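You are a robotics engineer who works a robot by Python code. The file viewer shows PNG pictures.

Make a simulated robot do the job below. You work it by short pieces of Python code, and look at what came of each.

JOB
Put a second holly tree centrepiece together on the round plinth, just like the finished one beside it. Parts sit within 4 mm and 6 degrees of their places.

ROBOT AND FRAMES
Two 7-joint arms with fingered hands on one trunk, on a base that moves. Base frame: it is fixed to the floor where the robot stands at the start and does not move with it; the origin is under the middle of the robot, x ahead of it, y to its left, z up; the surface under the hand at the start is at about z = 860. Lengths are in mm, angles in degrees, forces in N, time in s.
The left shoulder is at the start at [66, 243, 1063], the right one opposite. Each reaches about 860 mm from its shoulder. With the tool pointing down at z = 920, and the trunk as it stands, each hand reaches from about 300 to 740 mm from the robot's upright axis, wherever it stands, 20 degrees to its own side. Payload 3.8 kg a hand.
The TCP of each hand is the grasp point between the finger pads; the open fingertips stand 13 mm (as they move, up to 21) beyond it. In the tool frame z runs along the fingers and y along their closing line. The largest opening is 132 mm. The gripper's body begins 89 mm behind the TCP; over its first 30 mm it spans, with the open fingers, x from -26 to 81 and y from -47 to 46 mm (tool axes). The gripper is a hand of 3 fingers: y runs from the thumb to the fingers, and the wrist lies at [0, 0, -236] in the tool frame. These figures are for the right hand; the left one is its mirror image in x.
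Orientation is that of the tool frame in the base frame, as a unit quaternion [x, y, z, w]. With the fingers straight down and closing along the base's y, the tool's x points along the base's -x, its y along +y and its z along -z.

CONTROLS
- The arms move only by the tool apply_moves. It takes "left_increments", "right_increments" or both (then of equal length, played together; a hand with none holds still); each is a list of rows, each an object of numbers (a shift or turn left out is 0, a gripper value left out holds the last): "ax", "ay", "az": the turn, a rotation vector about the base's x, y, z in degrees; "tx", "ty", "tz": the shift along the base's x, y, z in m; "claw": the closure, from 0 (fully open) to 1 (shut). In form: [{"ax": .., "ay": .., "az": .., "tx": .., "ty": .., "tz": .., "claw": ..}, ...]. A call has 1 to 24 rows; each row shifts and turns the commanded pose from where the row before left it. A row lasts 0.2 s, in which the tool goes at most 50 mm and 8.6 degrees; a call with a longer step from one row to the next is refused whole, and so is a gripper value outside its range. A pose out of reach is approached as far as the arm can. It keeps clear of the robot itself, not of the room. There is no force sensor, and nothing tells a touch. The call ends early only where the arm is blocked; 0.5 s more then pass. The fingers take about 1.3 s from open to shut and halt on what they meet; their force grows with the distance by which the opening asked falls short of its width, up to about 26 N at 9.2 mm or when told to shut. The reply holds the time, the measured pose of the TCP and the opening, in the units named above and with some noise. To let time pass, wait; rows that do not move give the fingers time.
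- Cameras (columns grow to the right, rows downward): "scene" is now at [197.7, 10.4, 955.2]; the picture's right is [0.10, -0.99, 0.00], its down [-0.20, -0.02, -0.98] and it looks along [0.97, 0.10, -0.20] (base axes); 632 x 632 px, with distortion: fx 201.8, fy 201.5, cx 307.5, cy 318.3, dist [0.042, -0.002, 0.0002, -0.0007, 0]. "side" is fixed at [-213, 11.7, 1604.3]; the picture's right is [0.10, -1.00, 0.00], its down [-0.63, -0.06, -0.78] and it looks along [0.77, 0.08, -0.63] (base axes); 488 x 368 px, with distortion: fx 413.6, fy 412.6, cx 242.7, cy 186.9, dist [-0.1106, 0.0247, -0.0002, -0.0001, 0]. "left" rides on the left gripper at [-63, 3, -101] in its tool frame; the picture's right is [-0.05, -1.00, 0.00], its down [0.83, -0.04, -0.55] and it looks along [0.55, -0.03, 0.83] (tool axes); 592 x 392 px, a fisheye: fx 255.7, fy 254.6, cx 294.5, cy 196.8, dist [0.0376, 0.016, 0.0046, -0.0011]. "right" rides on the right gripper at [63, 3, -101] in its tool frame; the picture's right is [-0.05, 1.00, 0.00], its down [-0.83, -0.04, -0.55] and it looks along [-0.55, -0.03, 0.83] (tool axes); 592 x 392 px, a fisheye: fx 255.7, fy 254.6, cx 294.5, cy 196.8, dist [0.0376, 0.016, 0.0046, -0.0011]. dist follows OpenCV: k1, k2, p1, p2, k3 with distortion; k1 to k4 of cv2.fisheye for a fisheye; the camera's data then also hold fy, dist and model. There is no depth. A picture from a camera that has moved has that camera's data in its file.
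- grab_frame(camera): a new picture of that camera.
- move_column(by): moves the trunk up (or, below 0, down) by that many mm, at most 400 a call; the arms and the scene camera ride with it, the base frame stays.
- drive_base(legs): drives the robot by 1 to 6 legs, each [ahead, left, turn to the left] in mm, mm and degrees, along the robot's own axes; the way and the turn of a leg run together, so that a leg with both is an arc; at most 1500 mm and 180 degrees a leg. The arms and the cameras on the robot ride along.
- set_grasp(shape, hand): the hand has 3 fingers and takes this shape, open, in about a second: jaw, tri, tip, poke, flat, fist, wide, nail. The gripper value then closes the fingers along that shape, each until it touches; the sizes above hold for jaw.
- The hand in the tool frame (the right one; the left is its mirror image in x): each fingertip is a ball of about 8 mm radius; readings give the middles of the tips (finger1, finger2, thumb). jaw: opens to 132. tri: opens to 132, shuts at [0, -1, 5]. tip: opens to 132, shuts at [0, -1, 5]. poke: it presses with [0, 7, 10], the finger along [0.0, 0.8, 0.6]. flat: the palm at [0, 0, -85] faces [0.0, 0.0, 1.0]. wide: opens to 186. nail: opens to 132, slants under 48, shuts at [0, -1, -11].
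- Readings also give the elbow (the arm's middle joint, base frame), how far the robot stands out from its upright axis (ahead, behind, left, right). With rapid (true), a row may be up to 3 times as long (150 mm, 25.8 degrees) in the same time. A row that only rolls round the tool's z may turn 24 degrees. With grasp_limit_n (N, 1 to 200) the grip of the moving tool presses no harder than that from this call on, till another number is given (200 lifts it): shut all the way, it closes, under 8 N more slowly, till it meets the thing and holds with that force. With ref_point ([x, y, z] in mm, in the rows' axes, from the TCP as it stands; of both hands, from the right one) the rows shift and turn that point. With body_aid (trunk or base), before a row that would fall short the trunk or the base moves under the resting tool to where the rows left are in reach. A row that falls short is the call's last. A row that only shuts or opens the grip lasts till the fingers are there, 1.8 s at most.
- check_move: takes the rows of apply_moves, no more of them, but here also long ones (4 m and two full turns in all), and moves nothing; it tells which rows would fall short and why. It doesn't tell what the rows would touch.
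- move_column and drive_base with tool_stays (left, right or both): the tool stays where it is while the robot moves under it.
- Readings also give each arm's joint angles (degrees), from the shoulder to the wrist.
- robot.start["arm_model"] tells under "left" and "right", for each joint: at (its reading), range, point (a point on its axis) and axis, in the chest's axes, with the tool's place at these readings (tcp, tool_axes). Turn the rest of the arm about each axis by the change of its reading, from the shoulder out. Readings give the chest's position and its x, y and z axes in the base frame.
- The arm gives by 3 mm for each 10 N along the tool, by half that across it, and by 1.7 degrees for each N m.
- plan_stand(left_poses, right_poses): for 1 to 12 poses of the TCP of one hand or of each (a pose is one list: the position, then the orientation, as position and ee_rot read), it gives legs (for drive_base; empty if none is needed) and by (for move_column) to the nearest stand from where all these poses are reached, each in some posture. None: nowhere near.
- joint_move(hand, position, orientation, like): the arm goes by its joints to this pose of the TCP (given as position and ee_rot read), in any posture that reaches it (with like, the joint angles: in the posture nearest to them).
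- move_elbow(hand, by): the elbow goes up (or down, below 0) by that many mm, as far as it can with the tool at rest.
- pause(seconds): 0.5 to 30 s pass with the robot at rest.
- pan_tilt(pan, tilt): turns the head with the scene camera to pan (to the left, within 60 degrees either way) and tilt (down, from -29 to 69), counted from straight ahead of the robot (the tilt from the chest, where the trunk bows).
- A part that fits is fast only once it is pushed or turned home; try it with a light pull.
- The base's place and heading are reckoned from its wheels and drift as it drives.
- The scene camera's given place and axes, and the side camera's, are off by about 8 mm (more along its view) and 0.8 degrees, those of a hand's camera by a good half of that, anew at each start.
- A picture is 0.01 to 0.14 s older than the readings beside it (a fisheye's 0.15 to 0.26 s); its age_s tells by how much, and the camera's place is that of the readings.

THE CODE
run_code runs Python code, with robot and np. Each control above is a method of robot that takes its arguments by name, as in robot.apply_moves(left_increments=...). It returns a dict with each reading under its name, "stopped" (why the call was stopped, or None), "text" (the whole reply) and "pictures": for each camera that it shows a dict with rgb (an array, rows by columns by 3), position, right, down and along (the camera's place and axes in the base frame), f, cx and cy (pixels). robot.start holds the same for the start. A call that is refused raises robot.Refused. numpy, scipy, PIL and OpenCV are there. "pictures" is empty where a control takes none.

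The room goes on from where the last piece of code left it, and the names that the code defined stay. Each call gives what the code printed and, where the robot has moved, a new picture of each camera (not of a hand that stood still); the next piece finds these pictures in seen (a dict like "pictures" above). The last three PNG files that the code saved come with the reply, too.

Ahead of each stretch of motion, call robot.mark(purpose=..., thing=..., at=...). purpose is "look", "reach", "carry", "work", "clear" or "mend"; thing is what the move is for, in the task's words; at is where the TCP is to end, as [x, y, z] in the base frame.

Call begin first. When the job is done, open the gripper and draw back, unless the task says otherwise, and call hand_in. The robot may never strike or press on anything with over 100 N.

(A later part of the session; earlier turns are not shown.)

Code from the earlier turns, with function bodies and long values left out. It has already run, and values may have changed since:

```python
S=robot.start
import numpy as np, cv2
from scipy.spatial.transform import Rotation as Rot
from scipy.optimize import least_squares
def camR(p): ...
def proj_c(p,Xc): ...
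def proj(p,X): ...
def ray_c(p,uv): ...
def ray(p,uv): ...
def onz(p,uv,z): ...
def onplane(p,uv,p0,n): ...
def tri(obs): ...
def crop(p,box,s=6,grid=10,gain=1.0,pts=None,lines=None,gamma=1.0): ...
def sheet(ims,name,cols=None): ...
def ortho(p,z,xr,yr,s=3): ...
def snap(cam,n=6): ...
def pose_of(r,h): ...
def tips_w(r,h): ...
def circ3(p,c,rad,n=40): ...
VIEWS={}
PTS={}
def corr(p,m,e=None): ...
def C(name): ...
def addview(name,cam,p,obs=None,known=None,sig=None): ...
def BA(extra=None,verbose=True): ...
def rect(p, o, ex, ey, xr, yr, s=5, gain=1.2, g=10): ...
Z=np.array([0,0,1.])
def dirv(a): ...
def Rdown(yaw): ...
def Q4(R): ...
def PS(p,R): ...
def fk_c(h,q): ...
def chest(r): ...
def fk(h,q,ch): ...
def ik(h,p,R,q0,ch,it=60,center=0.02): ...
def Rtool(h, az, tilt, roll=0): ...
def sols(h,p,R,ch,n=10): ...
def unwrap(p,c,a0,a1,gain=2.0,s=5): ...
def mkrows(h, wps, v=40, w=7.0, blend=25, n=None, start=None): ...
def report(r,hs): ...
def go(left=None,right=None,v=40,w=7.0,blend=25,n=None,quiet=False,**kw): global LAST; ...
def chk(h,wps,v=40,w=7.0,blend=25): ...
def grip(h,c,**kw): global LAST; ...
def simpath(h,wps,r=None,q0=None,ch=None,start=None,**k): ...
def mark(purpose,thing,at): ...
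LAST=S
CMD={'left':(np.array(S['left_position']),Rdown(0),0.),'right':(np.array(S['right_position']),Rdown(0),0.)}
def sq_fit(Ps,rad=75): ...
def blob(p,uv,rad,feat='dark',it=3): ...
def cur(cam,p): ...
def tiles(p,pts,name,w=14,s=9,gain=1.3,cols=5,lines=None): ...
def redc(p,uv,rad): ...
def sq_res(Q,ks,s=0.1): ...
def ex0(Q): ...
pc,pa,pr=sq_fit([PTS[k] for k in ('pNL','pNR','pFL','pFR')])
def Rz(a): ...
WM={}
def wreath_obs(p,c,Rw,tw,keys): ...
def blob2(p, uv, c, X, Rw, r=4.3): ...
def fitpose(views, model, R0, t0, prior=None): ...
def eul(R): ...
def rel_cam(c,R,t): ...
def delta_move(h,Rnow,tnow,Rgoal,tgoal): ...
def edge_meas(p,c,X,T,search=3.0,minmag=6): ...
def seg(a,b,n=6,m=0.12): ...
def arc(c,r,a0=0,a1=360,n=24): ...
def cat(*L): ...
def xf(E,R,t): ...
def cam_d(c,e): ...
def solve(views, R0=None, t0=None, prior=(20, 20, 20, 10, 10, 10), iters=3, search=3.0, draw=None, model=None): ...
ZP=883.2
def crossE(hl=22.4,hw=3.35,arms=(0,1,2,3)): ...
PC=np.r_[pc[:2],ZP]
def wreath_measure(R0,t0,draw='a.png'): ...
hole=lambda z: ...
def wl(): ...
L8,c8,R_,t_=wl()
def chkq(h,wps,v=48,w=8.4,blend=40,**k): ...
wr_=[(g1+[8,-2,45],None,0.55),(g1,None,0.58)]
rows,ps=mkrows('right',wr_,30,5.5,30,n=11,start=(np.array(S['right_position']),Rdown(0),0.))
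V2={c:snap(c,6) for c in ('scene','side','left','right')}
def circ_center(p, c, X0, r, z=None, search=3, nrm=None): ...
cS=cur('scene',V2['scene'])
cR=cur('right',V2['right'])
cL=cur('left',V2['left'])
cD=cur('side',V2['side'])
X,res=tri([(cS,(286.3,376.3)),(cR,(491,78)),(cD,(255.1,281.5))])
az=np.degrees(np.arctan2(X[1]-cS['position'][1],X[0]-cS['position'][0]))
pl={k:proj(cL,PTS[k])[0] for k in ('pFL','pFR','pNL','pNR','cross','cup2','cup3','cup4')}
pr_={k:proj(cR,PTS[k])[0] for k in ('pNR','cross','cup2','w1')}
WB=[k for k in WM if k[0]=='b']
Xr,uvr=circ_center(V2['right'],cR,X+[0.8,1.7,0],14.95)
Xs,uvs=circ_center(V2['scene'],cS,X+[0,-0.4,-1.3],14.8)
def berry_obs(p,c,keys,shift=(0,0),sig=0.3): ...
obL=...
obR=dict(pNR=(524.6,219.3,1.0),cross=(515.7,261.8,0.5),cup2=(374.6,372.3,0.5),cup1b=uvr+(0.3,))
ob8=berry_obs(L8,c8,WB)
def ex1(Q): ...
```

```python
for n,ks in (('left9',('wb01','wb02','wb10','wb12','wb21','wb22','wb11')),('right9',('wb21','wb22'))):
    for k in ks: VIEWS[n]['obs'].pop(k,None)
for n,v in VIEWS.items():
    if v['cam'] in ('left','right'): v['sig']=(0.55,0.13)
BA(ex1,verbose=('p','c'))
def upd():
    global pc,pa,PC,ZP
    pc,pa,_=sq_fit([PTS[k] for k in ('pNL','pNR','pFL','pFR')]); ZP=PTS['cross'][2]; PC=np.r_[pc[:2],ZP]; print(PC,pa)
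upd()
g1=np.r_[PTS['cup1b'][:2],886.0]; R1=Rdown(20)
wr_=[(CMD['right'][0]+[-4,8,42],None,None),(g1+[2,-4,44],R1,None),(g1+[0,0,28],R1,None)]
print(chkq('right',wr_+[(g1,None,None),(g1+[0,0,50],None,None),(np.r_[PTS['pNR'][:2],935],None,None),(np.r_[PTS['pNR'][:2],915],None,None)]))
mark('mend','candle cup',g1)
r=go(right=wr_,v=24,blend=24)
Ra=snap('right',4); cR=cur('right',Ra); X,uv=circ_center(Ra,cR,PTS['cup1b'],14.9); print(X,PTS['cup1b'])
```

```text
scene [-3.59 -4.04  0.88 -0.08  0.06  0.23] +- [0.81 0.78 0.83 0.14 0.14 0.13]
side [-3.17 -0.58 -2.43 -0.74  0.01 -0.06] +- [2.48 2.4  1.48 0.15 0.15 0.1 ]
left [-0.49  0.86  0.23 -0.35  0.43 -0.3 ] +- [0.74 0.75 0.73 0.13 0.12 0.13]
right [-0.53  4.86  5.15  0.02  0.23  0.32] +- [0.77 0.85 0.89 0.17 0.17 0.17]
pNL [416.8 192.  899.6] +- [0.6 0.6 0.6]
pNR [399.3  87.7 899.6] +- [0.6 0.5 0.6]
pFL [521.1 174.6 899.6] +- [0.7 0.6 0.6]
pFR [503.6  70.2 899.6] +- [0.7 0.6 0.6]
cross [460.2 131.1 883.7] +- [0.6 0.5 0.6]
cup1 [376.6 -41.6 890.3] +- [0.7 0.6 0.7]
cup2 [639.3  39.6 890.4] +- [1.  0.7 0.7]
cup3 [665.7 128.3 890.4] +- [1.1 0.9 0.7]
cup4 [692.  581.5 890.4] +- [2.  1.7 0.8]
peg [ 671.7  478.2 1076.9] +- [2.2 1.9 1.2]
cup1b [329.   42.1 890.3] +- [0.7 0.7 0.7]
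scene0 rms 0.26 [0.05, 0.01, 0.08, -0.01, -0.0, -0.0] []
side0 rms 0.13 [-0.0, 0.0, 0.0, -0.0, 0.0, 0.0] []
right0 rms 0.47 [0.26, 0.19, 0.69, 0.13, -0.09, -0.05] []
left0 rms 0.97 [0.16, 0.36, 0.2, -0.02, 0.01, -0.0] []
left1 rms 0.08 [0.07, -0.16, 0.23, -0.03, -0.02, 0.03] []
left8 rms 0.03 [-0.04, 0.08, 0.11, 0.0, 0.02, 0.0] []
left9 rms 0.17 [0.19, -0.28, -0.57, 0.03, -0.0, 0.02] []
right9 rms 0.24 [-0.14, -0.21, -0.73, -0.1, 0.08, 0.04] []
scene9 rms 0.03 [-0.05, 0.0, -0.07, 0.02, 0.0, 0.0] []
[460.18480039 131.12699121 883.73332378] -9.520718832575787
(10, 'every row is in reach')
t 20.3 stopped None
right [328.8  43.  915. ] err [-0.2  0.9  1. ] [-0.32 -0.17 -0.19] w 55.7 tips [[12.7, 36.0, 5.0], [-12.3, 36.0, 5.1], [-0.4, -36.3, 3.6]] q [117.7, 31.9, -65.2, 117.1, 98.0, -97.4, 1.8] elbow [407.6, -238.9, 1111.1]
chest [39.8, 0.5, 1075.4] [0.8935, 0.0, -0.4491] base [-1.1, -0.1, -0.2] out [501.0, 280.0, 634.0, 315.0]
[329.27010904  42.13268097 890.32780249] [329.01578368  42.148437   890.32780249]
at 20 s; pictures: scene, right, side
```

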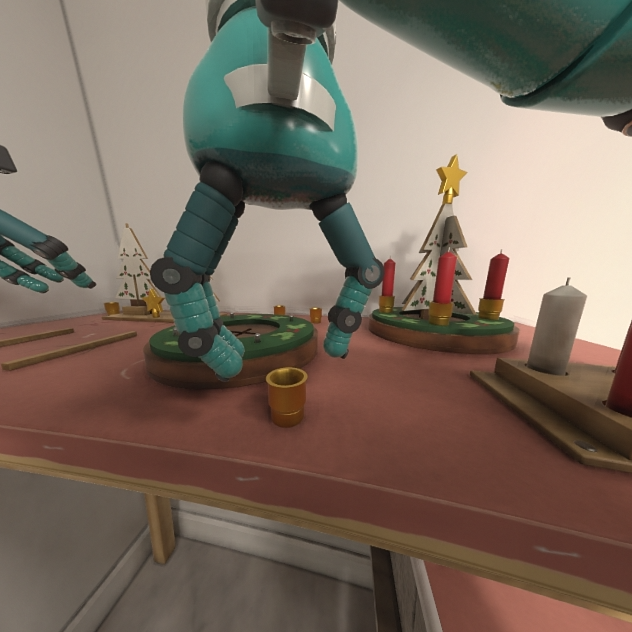

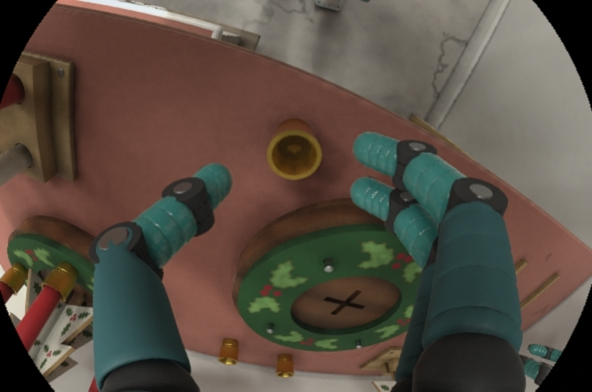

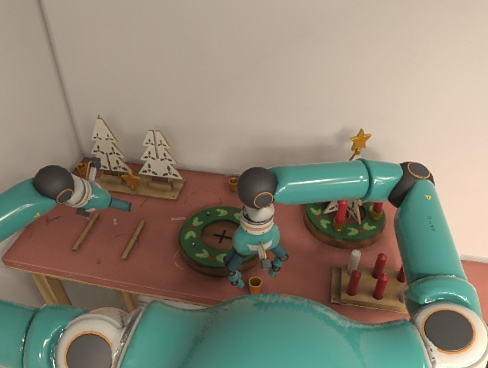

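```python
SCf=snap('scene',10); SDf=snap('side',10)
crop(SCf,(410,145,500,260),10,gain=1.1).save('a.png')
r=go(right=[(g1+[0,-0.5,-0.5],None,None)],v=14)
Rb=snap('right',3); cR=cur('right',Rb); X,uv=circ_center(Rb,cR,PTS['cup1b'],14.9); print(X)
if np.linalg.norm(X-PTS['cup1b'])<3: r=grip('right',1.0)
```

```text
t 21.6 stopped None
right [328.1  42.1 886.1] err [-0.9  0.5  0.6] [-0.21 -0.15 -0.19] w 55.7 tips [[12.7, 36.0, 5.0], [-12.3, 36.0, 5.1], [-0.4, -36.3, 3.6]] q [114.9, 31.5, -67.7, 118.3, 94.1, -95.6, 2.1] elbow [408.4, -243.5, 1093.5]
chest [39.8, 0.6, 1075.4] [0.8935, 0.0, -0.4491] base [-1.1, -0.1, -0.2] out [501.0, 280.0, 634.0, 316.0]
[330.53585396  41.5218549  890.32780249]
t 23.5 stopped None
right [328.2  42.1 886.3] err [-0.8  0.5  0.8] [-0.21 -0.15 -0.19] w 19.7 tips [[12.5, 18.2, 4.6], [-11.6, 20.0, 5.8], [0.4, -16.8, 4.0]] q [114.9, 31.5, -67.7, 118.3, 94.1, -95.6, 2.1] elbow [410.7, -242.1, 1093.1]
chest [39.8, 0.6, 1075.4] [0.8935, 0.0, -0.4491] base [-1.1, -0.1, -0.2] out [501.0, 280.0, 634.0, 316.0]
at 24 s; pictures: scene, right, side, a.png
```

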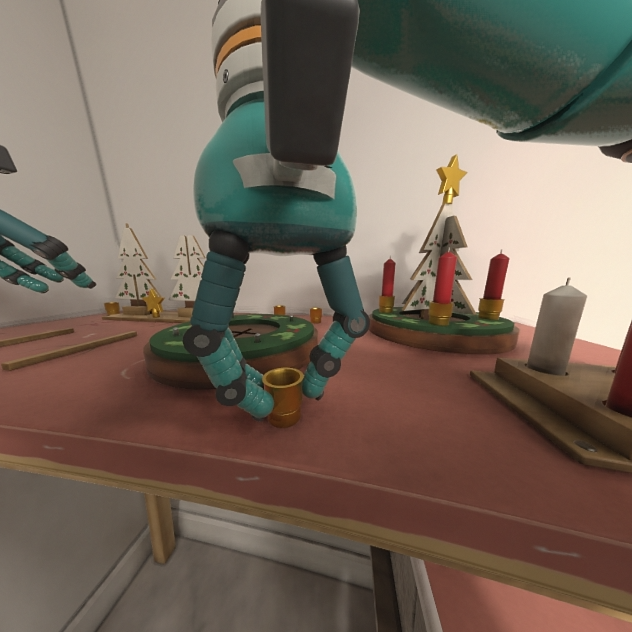

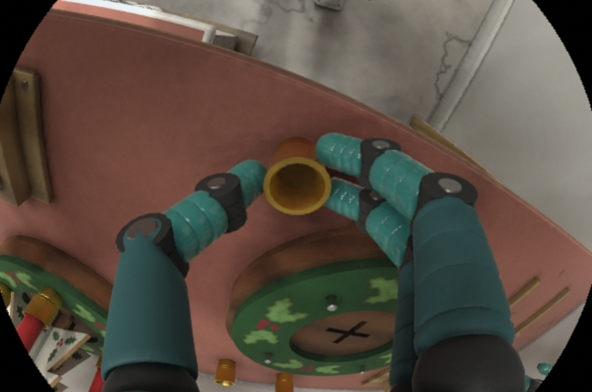

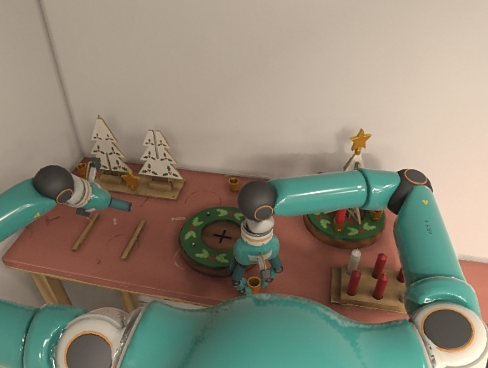

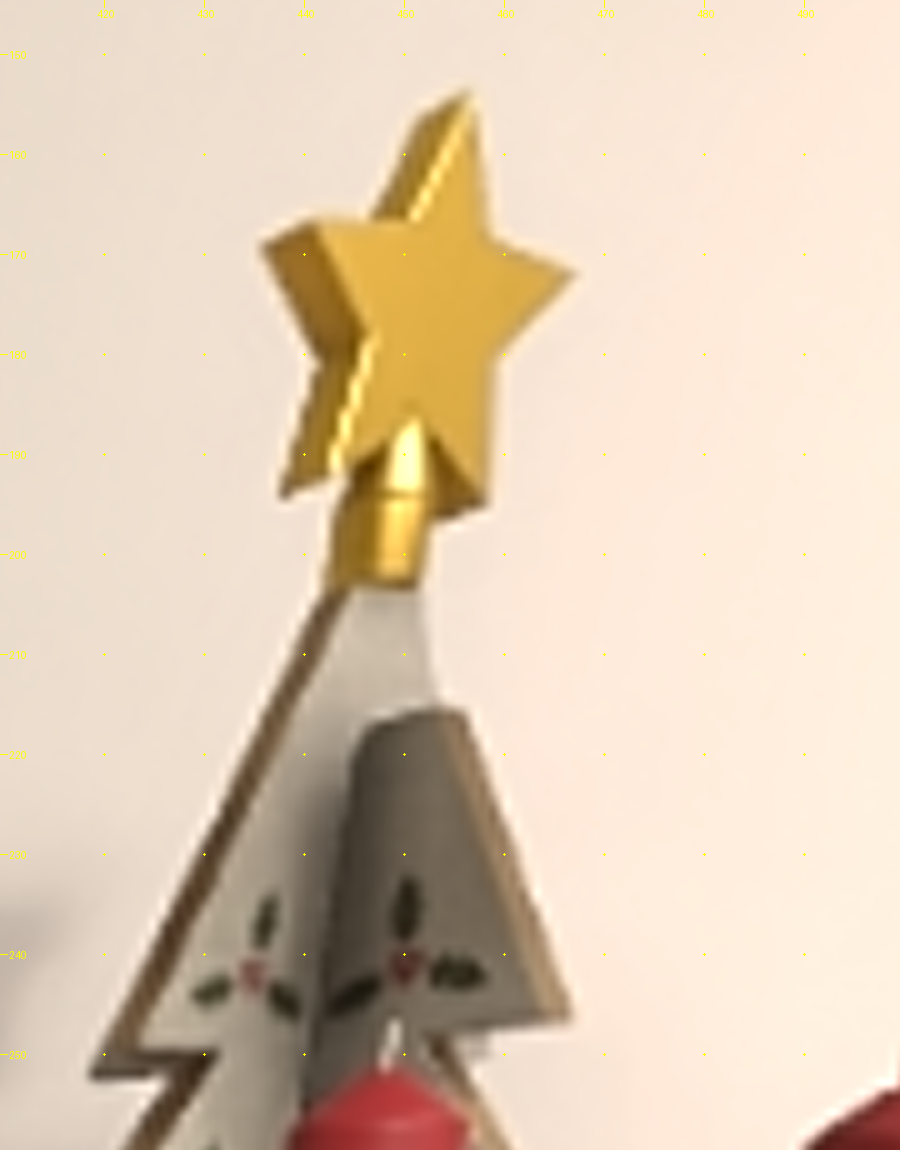

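```python
def sil(c,R,t,r,z0,z1,n=6,sides=(1,-1),r1=None):
    o=R.T@(c['position']-t); d=np.hypot(o[0],o[1]); a=np.arctan2(o[1],o[0]); b=np.arccos(min(r/d,1)); L=[]; r1=r1 or r
    for s in sides:
        u=np.array([np.cos(a+s*b),np.sin(a+s*b),0]); L.append(seg(r*u+[0,0,z0],r1*u+[0,0,z1],n,0.05))
    return cat(*L)
def camaz(c,R,t): o=R.T@(c['position']-t); return np.degrees(np.arctan2(o[1],o[0]))
def cupE_top(c,R,t):
    a=camaz(c,R,t); return cat(arc([0,0,30],14.9,0,360,28),arc([0,0,30],12.2,0,360,24),arc([0,0,0],12.1,a-55,a+55,9))
def cupE_side(c,R,t):
    a=camaz(c,R,t); return cat(arc([0,0,30],14.9,a+80,a+280,10),arc([0,0,0],12.1,a-70,a+70,9),sil(c,R,t,13.4,11,26),sil(c,R,t,12.1,1,7,3))
def plinth_sp(p,c,keys,sig=0.3):
    return [(PTS.get('w'+k,Rz(pa)@WM[k]+PC+[0.2,0.3,8]),blob2(p,proj(c,PTS.get('w'+k,Rz(pa)@WM[k]+PC+[0.2,0.3,8]))[0],c,Rz(pa)@WM[k]+PC+[0.2,0.3,8],Rz(pa)),sig) for k in keys]
WC=PC+[0.2,0.3,8]
Rc_=snap('right',4); Sc_=snap('scene',4); cR=cur('right',Rc_); cS=cur('scene',Sc_)
pR,RR_=pose_of(LAST,'right'); t0=np.r_[(pR+RR_@[0,3,0])[:2],860.3]
Rcup,tcup,cs=solve([dict(p=Rc_,c=cR,oe=cupE_top,se=cat(crossE(22.3,3.2),arc(WC,99,170,225,10))),dict(p=Sc_,c=cS,oe=cupE_side,se=arc(WC,51.5,-40,60,10))],np.eye(3),t0,prior=(10,10,10,5,5,0.01),search=4,draw='a.png')
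CupC=rel_cam(cs[0],Rcup,tcup)
pin=PTS['pNR']
p,R=delta_move('right',np.eye(3),tcup,np.eye(3),np.r_[pin[:2],905.5])
mark('carry','candle cup',p-[0,0,14])
r=go(right=[(CMD['right'][0]+[3,2,48],None,None),(p+[-8,-5,5],R,None),(p,R,None)],v=22,blend=20)
```

```text
obj [326.77  44.44 860.34] [-0.74 -2.48  0.02] +- [0.57 0.38 0.46 0.47 0.44 0.01]
  view 0 [-1.8  -0.24 -0.41 -0.    0.24  0.02] {'se': (47, 0.25), 'oe': (35, 1.47)}
  view 1 [-0.81 -0.07 -0.42  0.02 -0.02 -0.  ] {'se': (8, 0.84), 'oe': (31, 0.49)}
t 25.6 stopped None
right [403.6  84.  930.8] err [ 2.1 -0.9  0.1] [-0.23 -0.04 -0.19] w 19.3 tips [[12.5, 18.2, 4.6], [-11.6, 20.0, 5.8], [0.5, -14.5, 2.2]] q [120.2, 26.8, -65.8, 96.9, 96.1, -99.0, -12.8] elbow [408.9, -208.7, 1117.4]
chest [39.8, 0.4, 1076.0] [0.8946, 0.0, -0.4468] base [-1.1, -0.1, -0.2] out [501.0, 280.0, 634.0, 302.0]
at 26 s; pictures: scene, right, side, a.png
```

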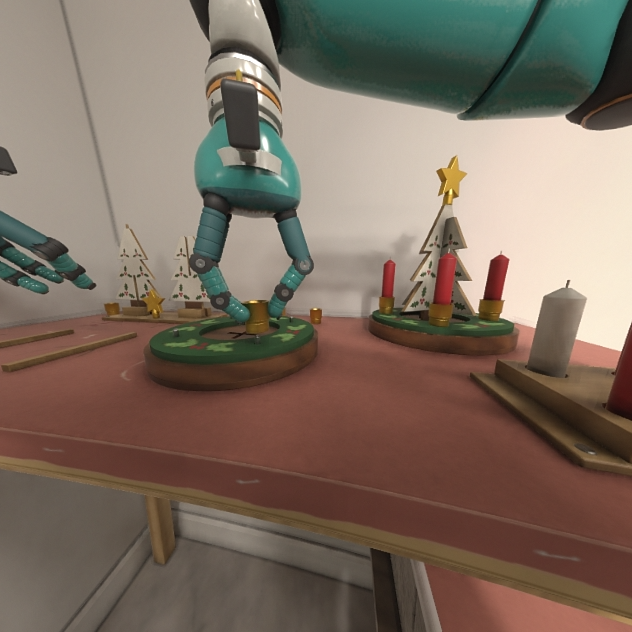

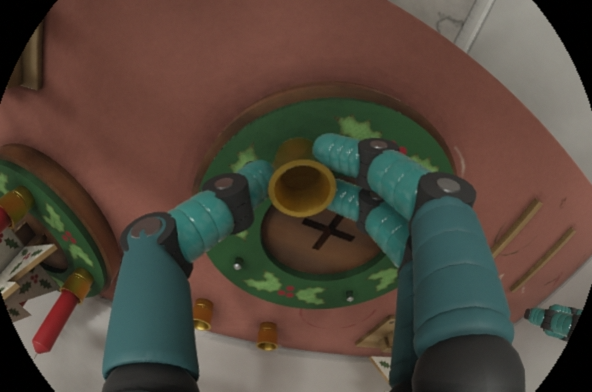

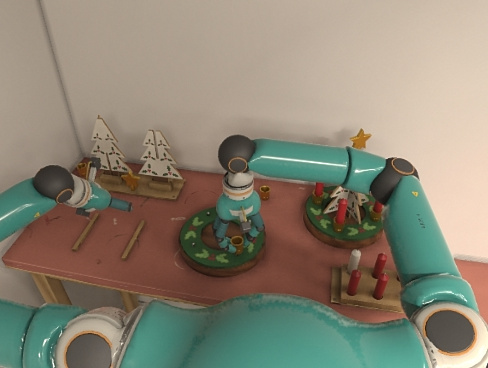

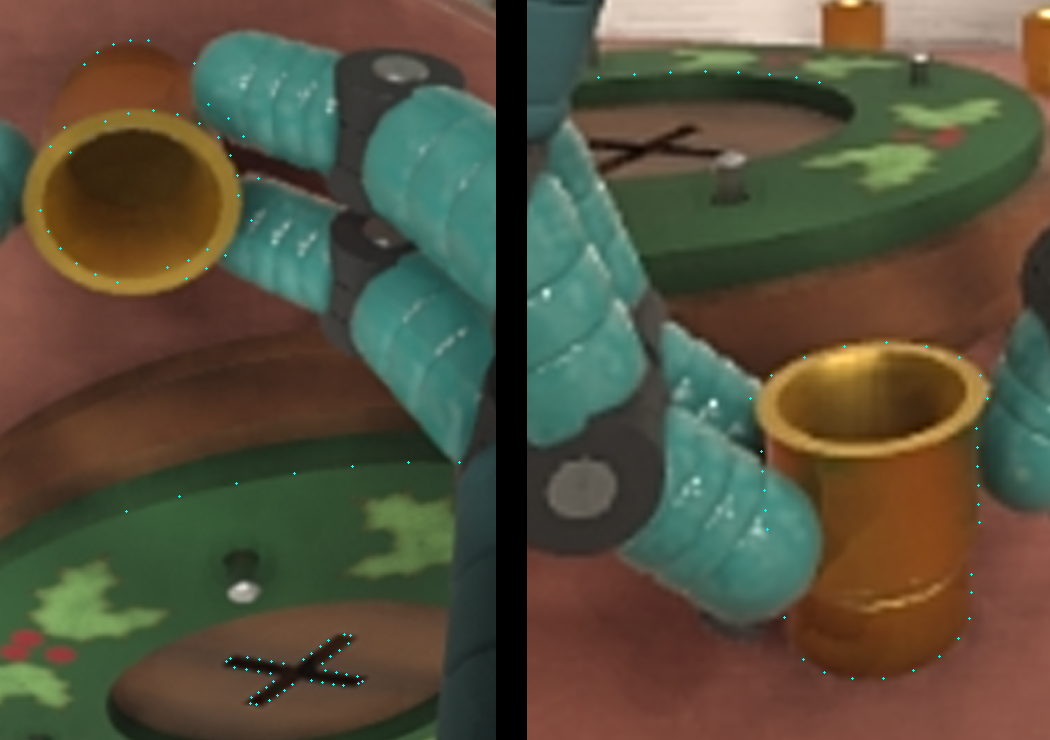

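```python
Rd=snap('right',6); Sd=snap('scene',6); Ld=snap('left',6)
cR=cur('right',Rd); cS=cur('scene',Sd); cL=cur('left',Ld)
sheet([crop(Rd,(255,125,350,228),7,gain=1.8),crop(Sd,(230,290,285,350),12,gain=1.6)],'a.png')
crop(Ld,(500,150,592,260),8,gain=1.5).save('b.png')
```

```text
at 26 s; pictures: a.png, b.png
```

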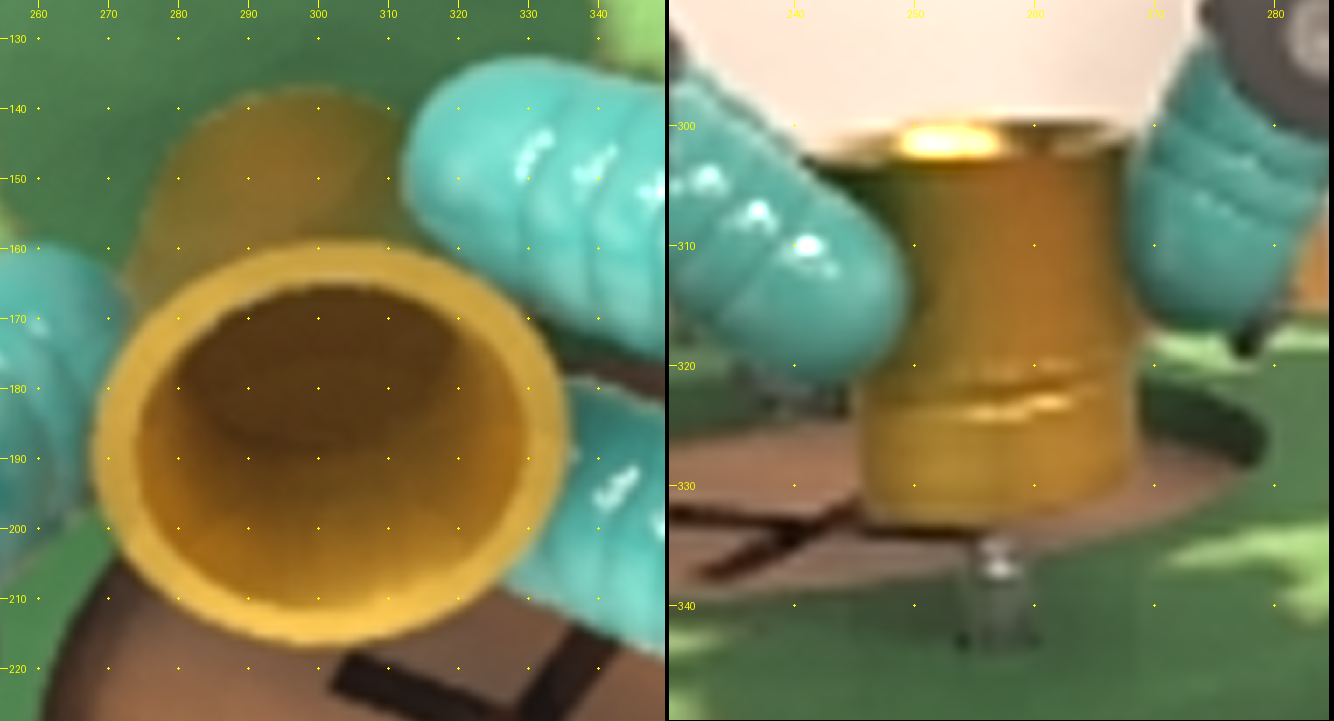

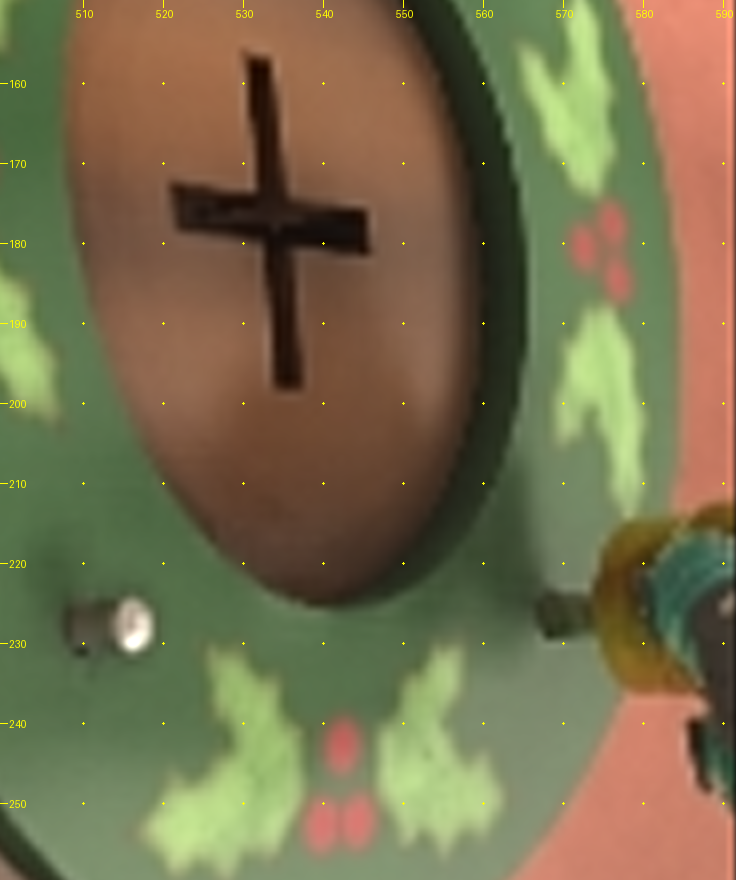

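```python
def axisR(z):
    z=np.array(z,float)/np.linalg.norm(z); v=np.cross(Z,z); n=np.linalg.norm(v)
    return np.eye(3) if n<1e-9 else Rot.from_rotvec(v/n*np.arctan2(n,z[2])).as_matrix()
def cupE_top(c,R,t):
    a=camaz(c,R,t); return cat(arc([0,0,30],14.9,0,360,28),arc([0,0,30],12.2,0,360,24),arc([0,0,0],12.1,a-50,a+50,9))
def cupE_foot(c,R,t):
    a=camaz(c,R,t); return cat(arc([0,0,0],12.1,a-75,a+75,11),sil(c,R,t,12.1,1,7,3))
def cupE_side(c,R,t):
    a=camaz(c,R,t); return cat(cupE_foot(c,R,t),arc([0,0,30],14.9,a+100,a+260,8))
def ringE(a0,a1,n=12,r=99): return arc(WC,r,a0,a1,n)
top,_=tri([(cR,(301.7,188.5)),(cS,(255,301.3))]); bot=onplane(cS,(257.2,330.3),top,cS['along']*[1,1,0])[0]; print(top,bot)
Rcup=axisR(top-bot); tcup=top-30*Rcup[:,2]
vs=[dict(p=Rd,c=cR,oe=cupE_top,se=cat(crossE(22.3,3.2,(0,1)),ringE(150,250),ringE(-20,50),arc(WC,51.5,-60,40,10)),sig=(1,0.2),gain=1.6),
    dict(p=Sd,c=cS,oe=cupE_side,se=cat(ringE(135,255,20),arc(WC,51.5,110,190,8)),sp=[(PTS['pNR']-[0,0,4],(256.9,339.3),0.3)],sig=(1,0.2),gain=1.5,box=(220,285,300,365)),
    dict(p=Ld,c=cL,oe=cupE_foot,se=cat(crossE(22.3,3.2),ringE(30,200,16)),sp=plinth_sp(Ld,cL,['b20','b30']),sig=(1,0.2),box=(500,150,592,260))]
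Rcup,tcup,cs=solve(vs,Rcup,tcup,prior=(10,10,10,8,8,0.01),search=2.5,iters=4,draw='a.png'); print('foot - pin',(tcup-PTS['pNR']).round(2),Rcup[:,2].round(3))
```

```text
[403.92940726  89.53517723 935.65184794] [403.96577045  89.17196352 904.20485443]
obj [400.74  87.38 905.67] [-3.6   1.2  -0.03] +- [0.21 0.24 0.2  0.38 0.26 0.01]
  view 0 [-2.31 -0.6  -1.39  0.17  0.06  0.19] {'se': (52, 0.42), 'oe': (61, 0.38)}
  view 1 [-0.73 -0.41  0.46 -0.08 -0.05 -0.06] {'sp': (2, 0.67), 'se': (21, 0.19), 'oe': (23, 0.67)}
  view 2 [-0.18 -1.27 -2.08  0.11 -0.32  0.02] {'sp': (4, 0.76), 'se': (56, 0.24), 'oe': (13, 0.74)}
foot - pin [ 1.47 -0.33  6.06] [0.021 0.063 0.998]
at 26 s; pictures: a.png
```

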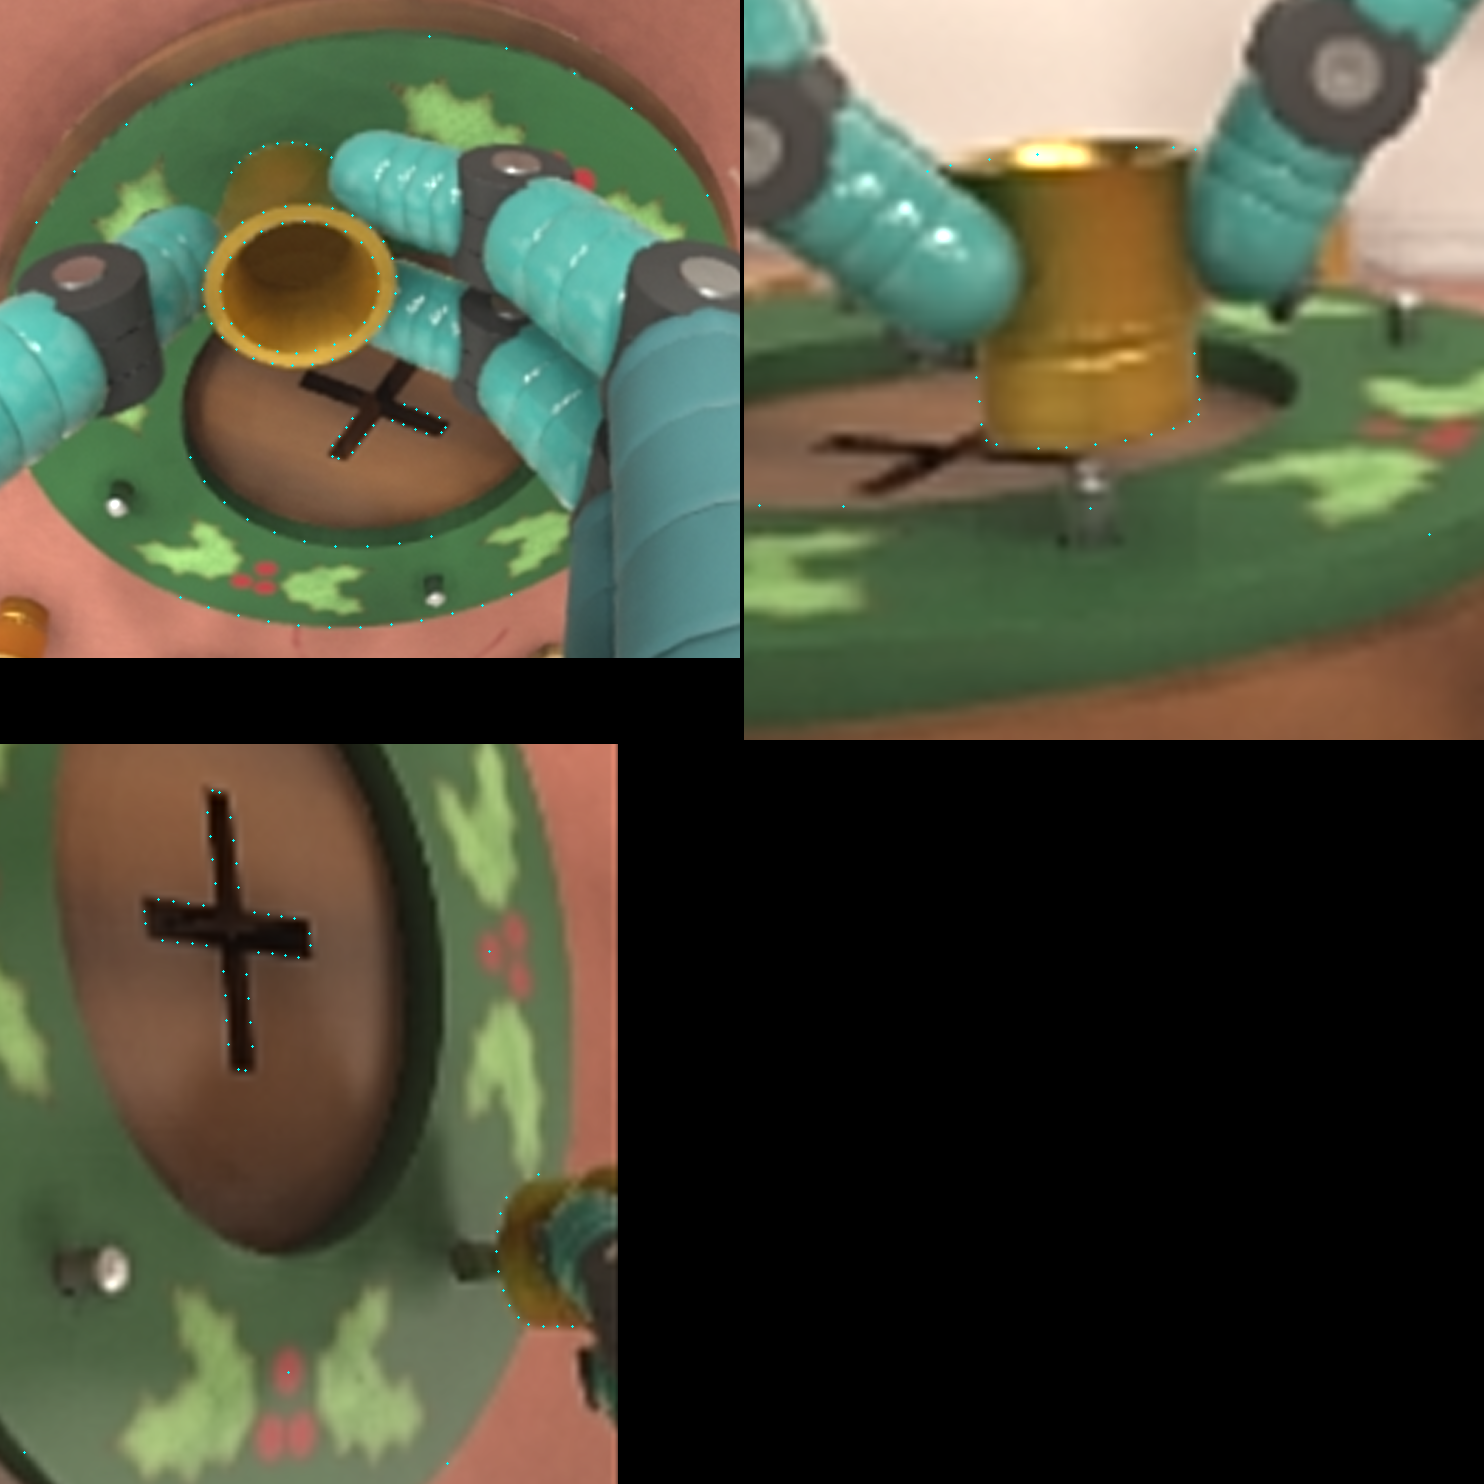

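```python
CupC=rel_cam(cs[0],Rcup,tcup); dR0=(cs[0]['position']-cR['position'])
goal=np.r_[PTS['pNR'][:2],901.3]
p,R=delta_move('right',Rcup,tcup,np.eye(3),goal)
r=go(right=[(p,R,None)],v=4,w=2)
def cupviews(Rd,Sd,Ld):
    cR=cur('right',Rd); cS=cur('scene',Sd); cL=cur('left',Ld)
    return [dict(p=Rd,c=cR,oe=cupE_top,se=cat(crossE(22.3,3.2,(0,1)),ringE(150,250),ringE(-20,50),arc(WC,51.5,-60,40,10)),sig=(1,0.2),gain=1.6,box=(220,110,380,270)),
    dict(p=Sd,c=cS,oe=cupE_side,se=cat(ringE(135,255,20),arc(WC,51.5,110,190,8)),sp=[(PTS['pNL'],blob(Sd,proj(cS,PTS['pNL'])[0],2.2,'bright'),0.5)],sig=(1,0.2),gain=1.5,box=(220,285,300,365)),
    dict(p=Ld,c=cL,oe=cupE_foot,se=cat(crossE(22.3,3.2),ringE(30,200,16)),sp=plinth_sp(Ld,cL,['b20','b30']),sig=(1,0.2),box=(500,150,592,260))]
Rd=snap('right',6); Sd=snap('scene',6); Ld=snap('left',6)
Rcup,tcup,cs=solve(cupviews(Rd,Sd,Ld),np.eye(3),goal,prior=(10,10,10,8,8,0.01),search=3.5,iters=4,draw='a.png'); print('foot - pin',(tcup-PTS['pNR']).round(2),Rcup[:,2].round(3))
```

```text
t 26.6 stopped None
right [400.6  83.9 927.6] err [1.1 0.2 1.5] [-0.1  -0.16 -0.19] w 19.3 tips [[12.5, 18.2, 4.6], [-11.6, 20.0, 5.8], [0.5, -14.5, 2.2]] q [118.2, 29.1, -64.8, 101.3, 93.9, -96.0, -11.4] elbow [409.0, -225.0, 1111.7]
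chest [39.7, 0.4, 1076.0] [0.8946, 0.0, -0.4468] base [-1.1, -0.1, -0.2] out [501.0, 280.0, 634.0, 308.0]
obj [399.79  87.96 902.56] [ 0.39 -5.28 -0.02] +- [0.2  0.25 0.19 0.47 0.36 0.01]
  view 0 [-1.67 -0.13 -0.66  0.17  0.05  0.22] {'se': (51, 0.26), 'oe': (31, 0.79)}
  view 1 [-2.22 -0.87  0.96 -0.19 -0.13 -0.13] {'sp': (2, 0.43), 'se': (22, 0.17), 'oe': (24, 0.58)}
  view 2 [-0.02 -1.23 -1.82  0.11 -0.28  0.01] {'sp': (4, 0.32), 'se': (56, 0.23), 'oe': (17, 0.6)}
foot - pin [0.52 0.26 2.94] [-0.092 -0.007  0.996]
at 27 s; pictures: scene, right, side, a.png
```

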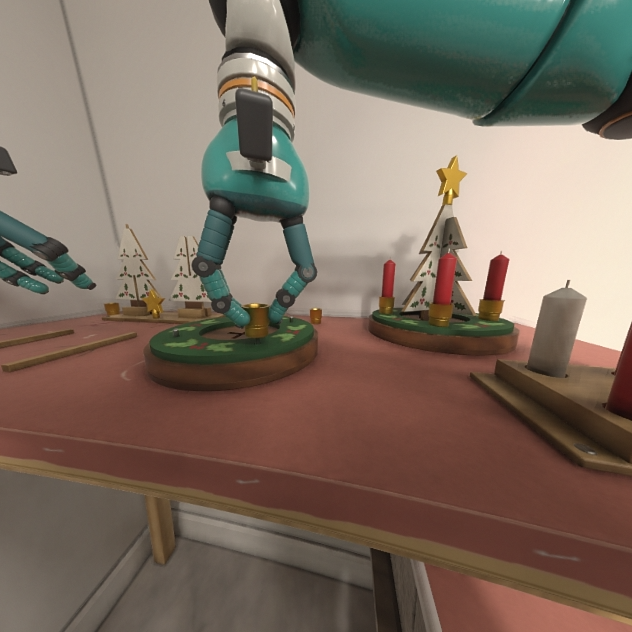

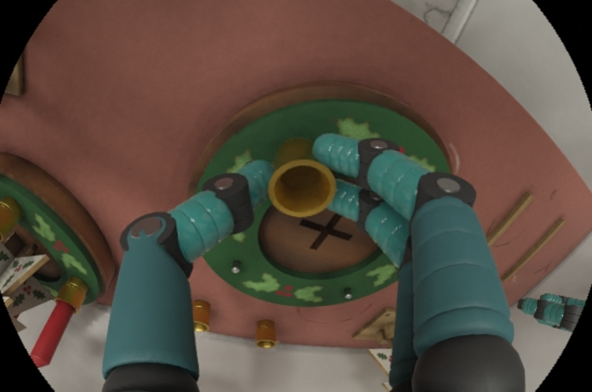

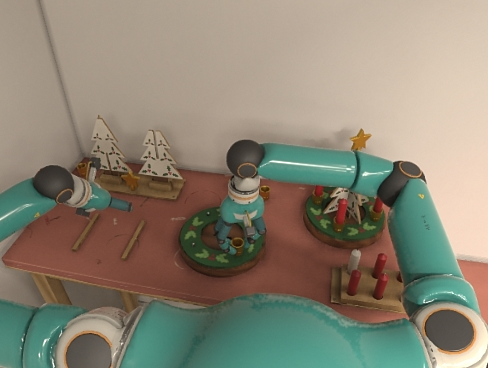

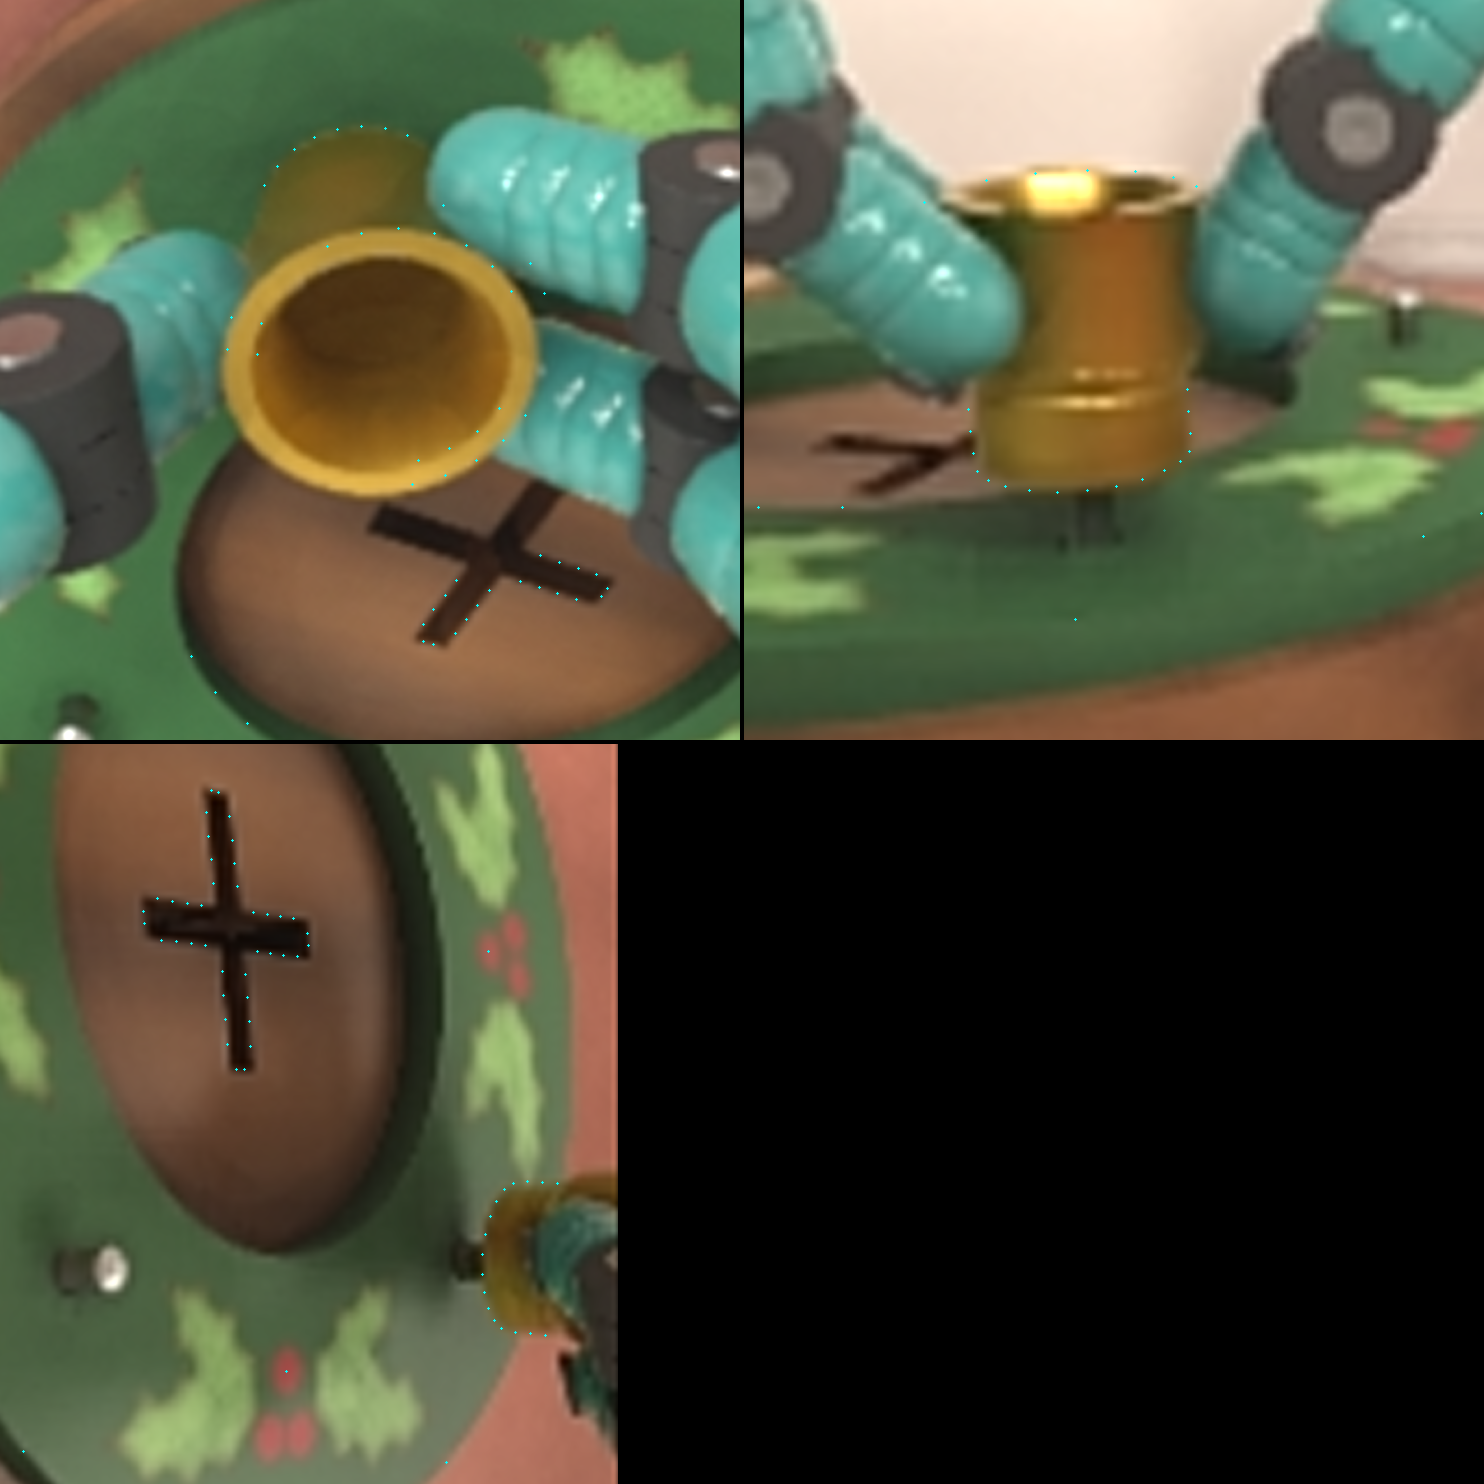

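```python
def precorr(vs,search=4):
    out=[]
    for v in vs:
        if v.get('se') is None and not v.get('sp'): out.append(v); continue
        w={k:a for k,a in v.items() if k not in ('oe','op')}
        import io,contextlib
        with contextlib.redirect_stdout(io.StringIO()): _,_,cs=solve([w],search=search,iters=3)
        w=dict(v); w['c']=cs[0]; out.append(w)
    return out
vs=precorr(cupviews(Rd,Sd,Ld)); c0=vs[0]['c']
Rcup,tcup=camR(c0)@CupC[0],c0['position']+camR(c0)@CupC[1]
Rcup,tcup,cs=solve(vs,Rcup,tcup,prior=(10,10,10,8,8,0.01),search=2,iters=4,draw='a.png'); print('foot - pin',(tcup-PTS['pNR']).round(2),Rcup[:,2].round(3))
```

```text
obj [401.16  89.02 899.97] [ 0.28  0.09 -0.03] +- [0.23 0.24 0.25 0.36 0.27 0.01]
  view 0 [-0.12  0.39  0.56 -0.13  0.07 -0.06] {'se': (49, 0.46), 'oe': (61, 0.34)}
  view 1 [-0.54 -0.25 -0.11  0.04 -0.04 -0.03] {'sp': (2, 0.39), 'se': (22, 0.24), 'oe': (21, 1.47)}
  view 2 [-0.31 -0.13 -0.32 -0.03 -0.    0.07] {'sp': (4, 0.28), 'se': (56, 0.21), 'oe': (9, 1.72)}
foot - pin [1.89 1.32 0.35] [ 0.002 -0.005  1.   ]
at 27 s; pictures: a.png
```

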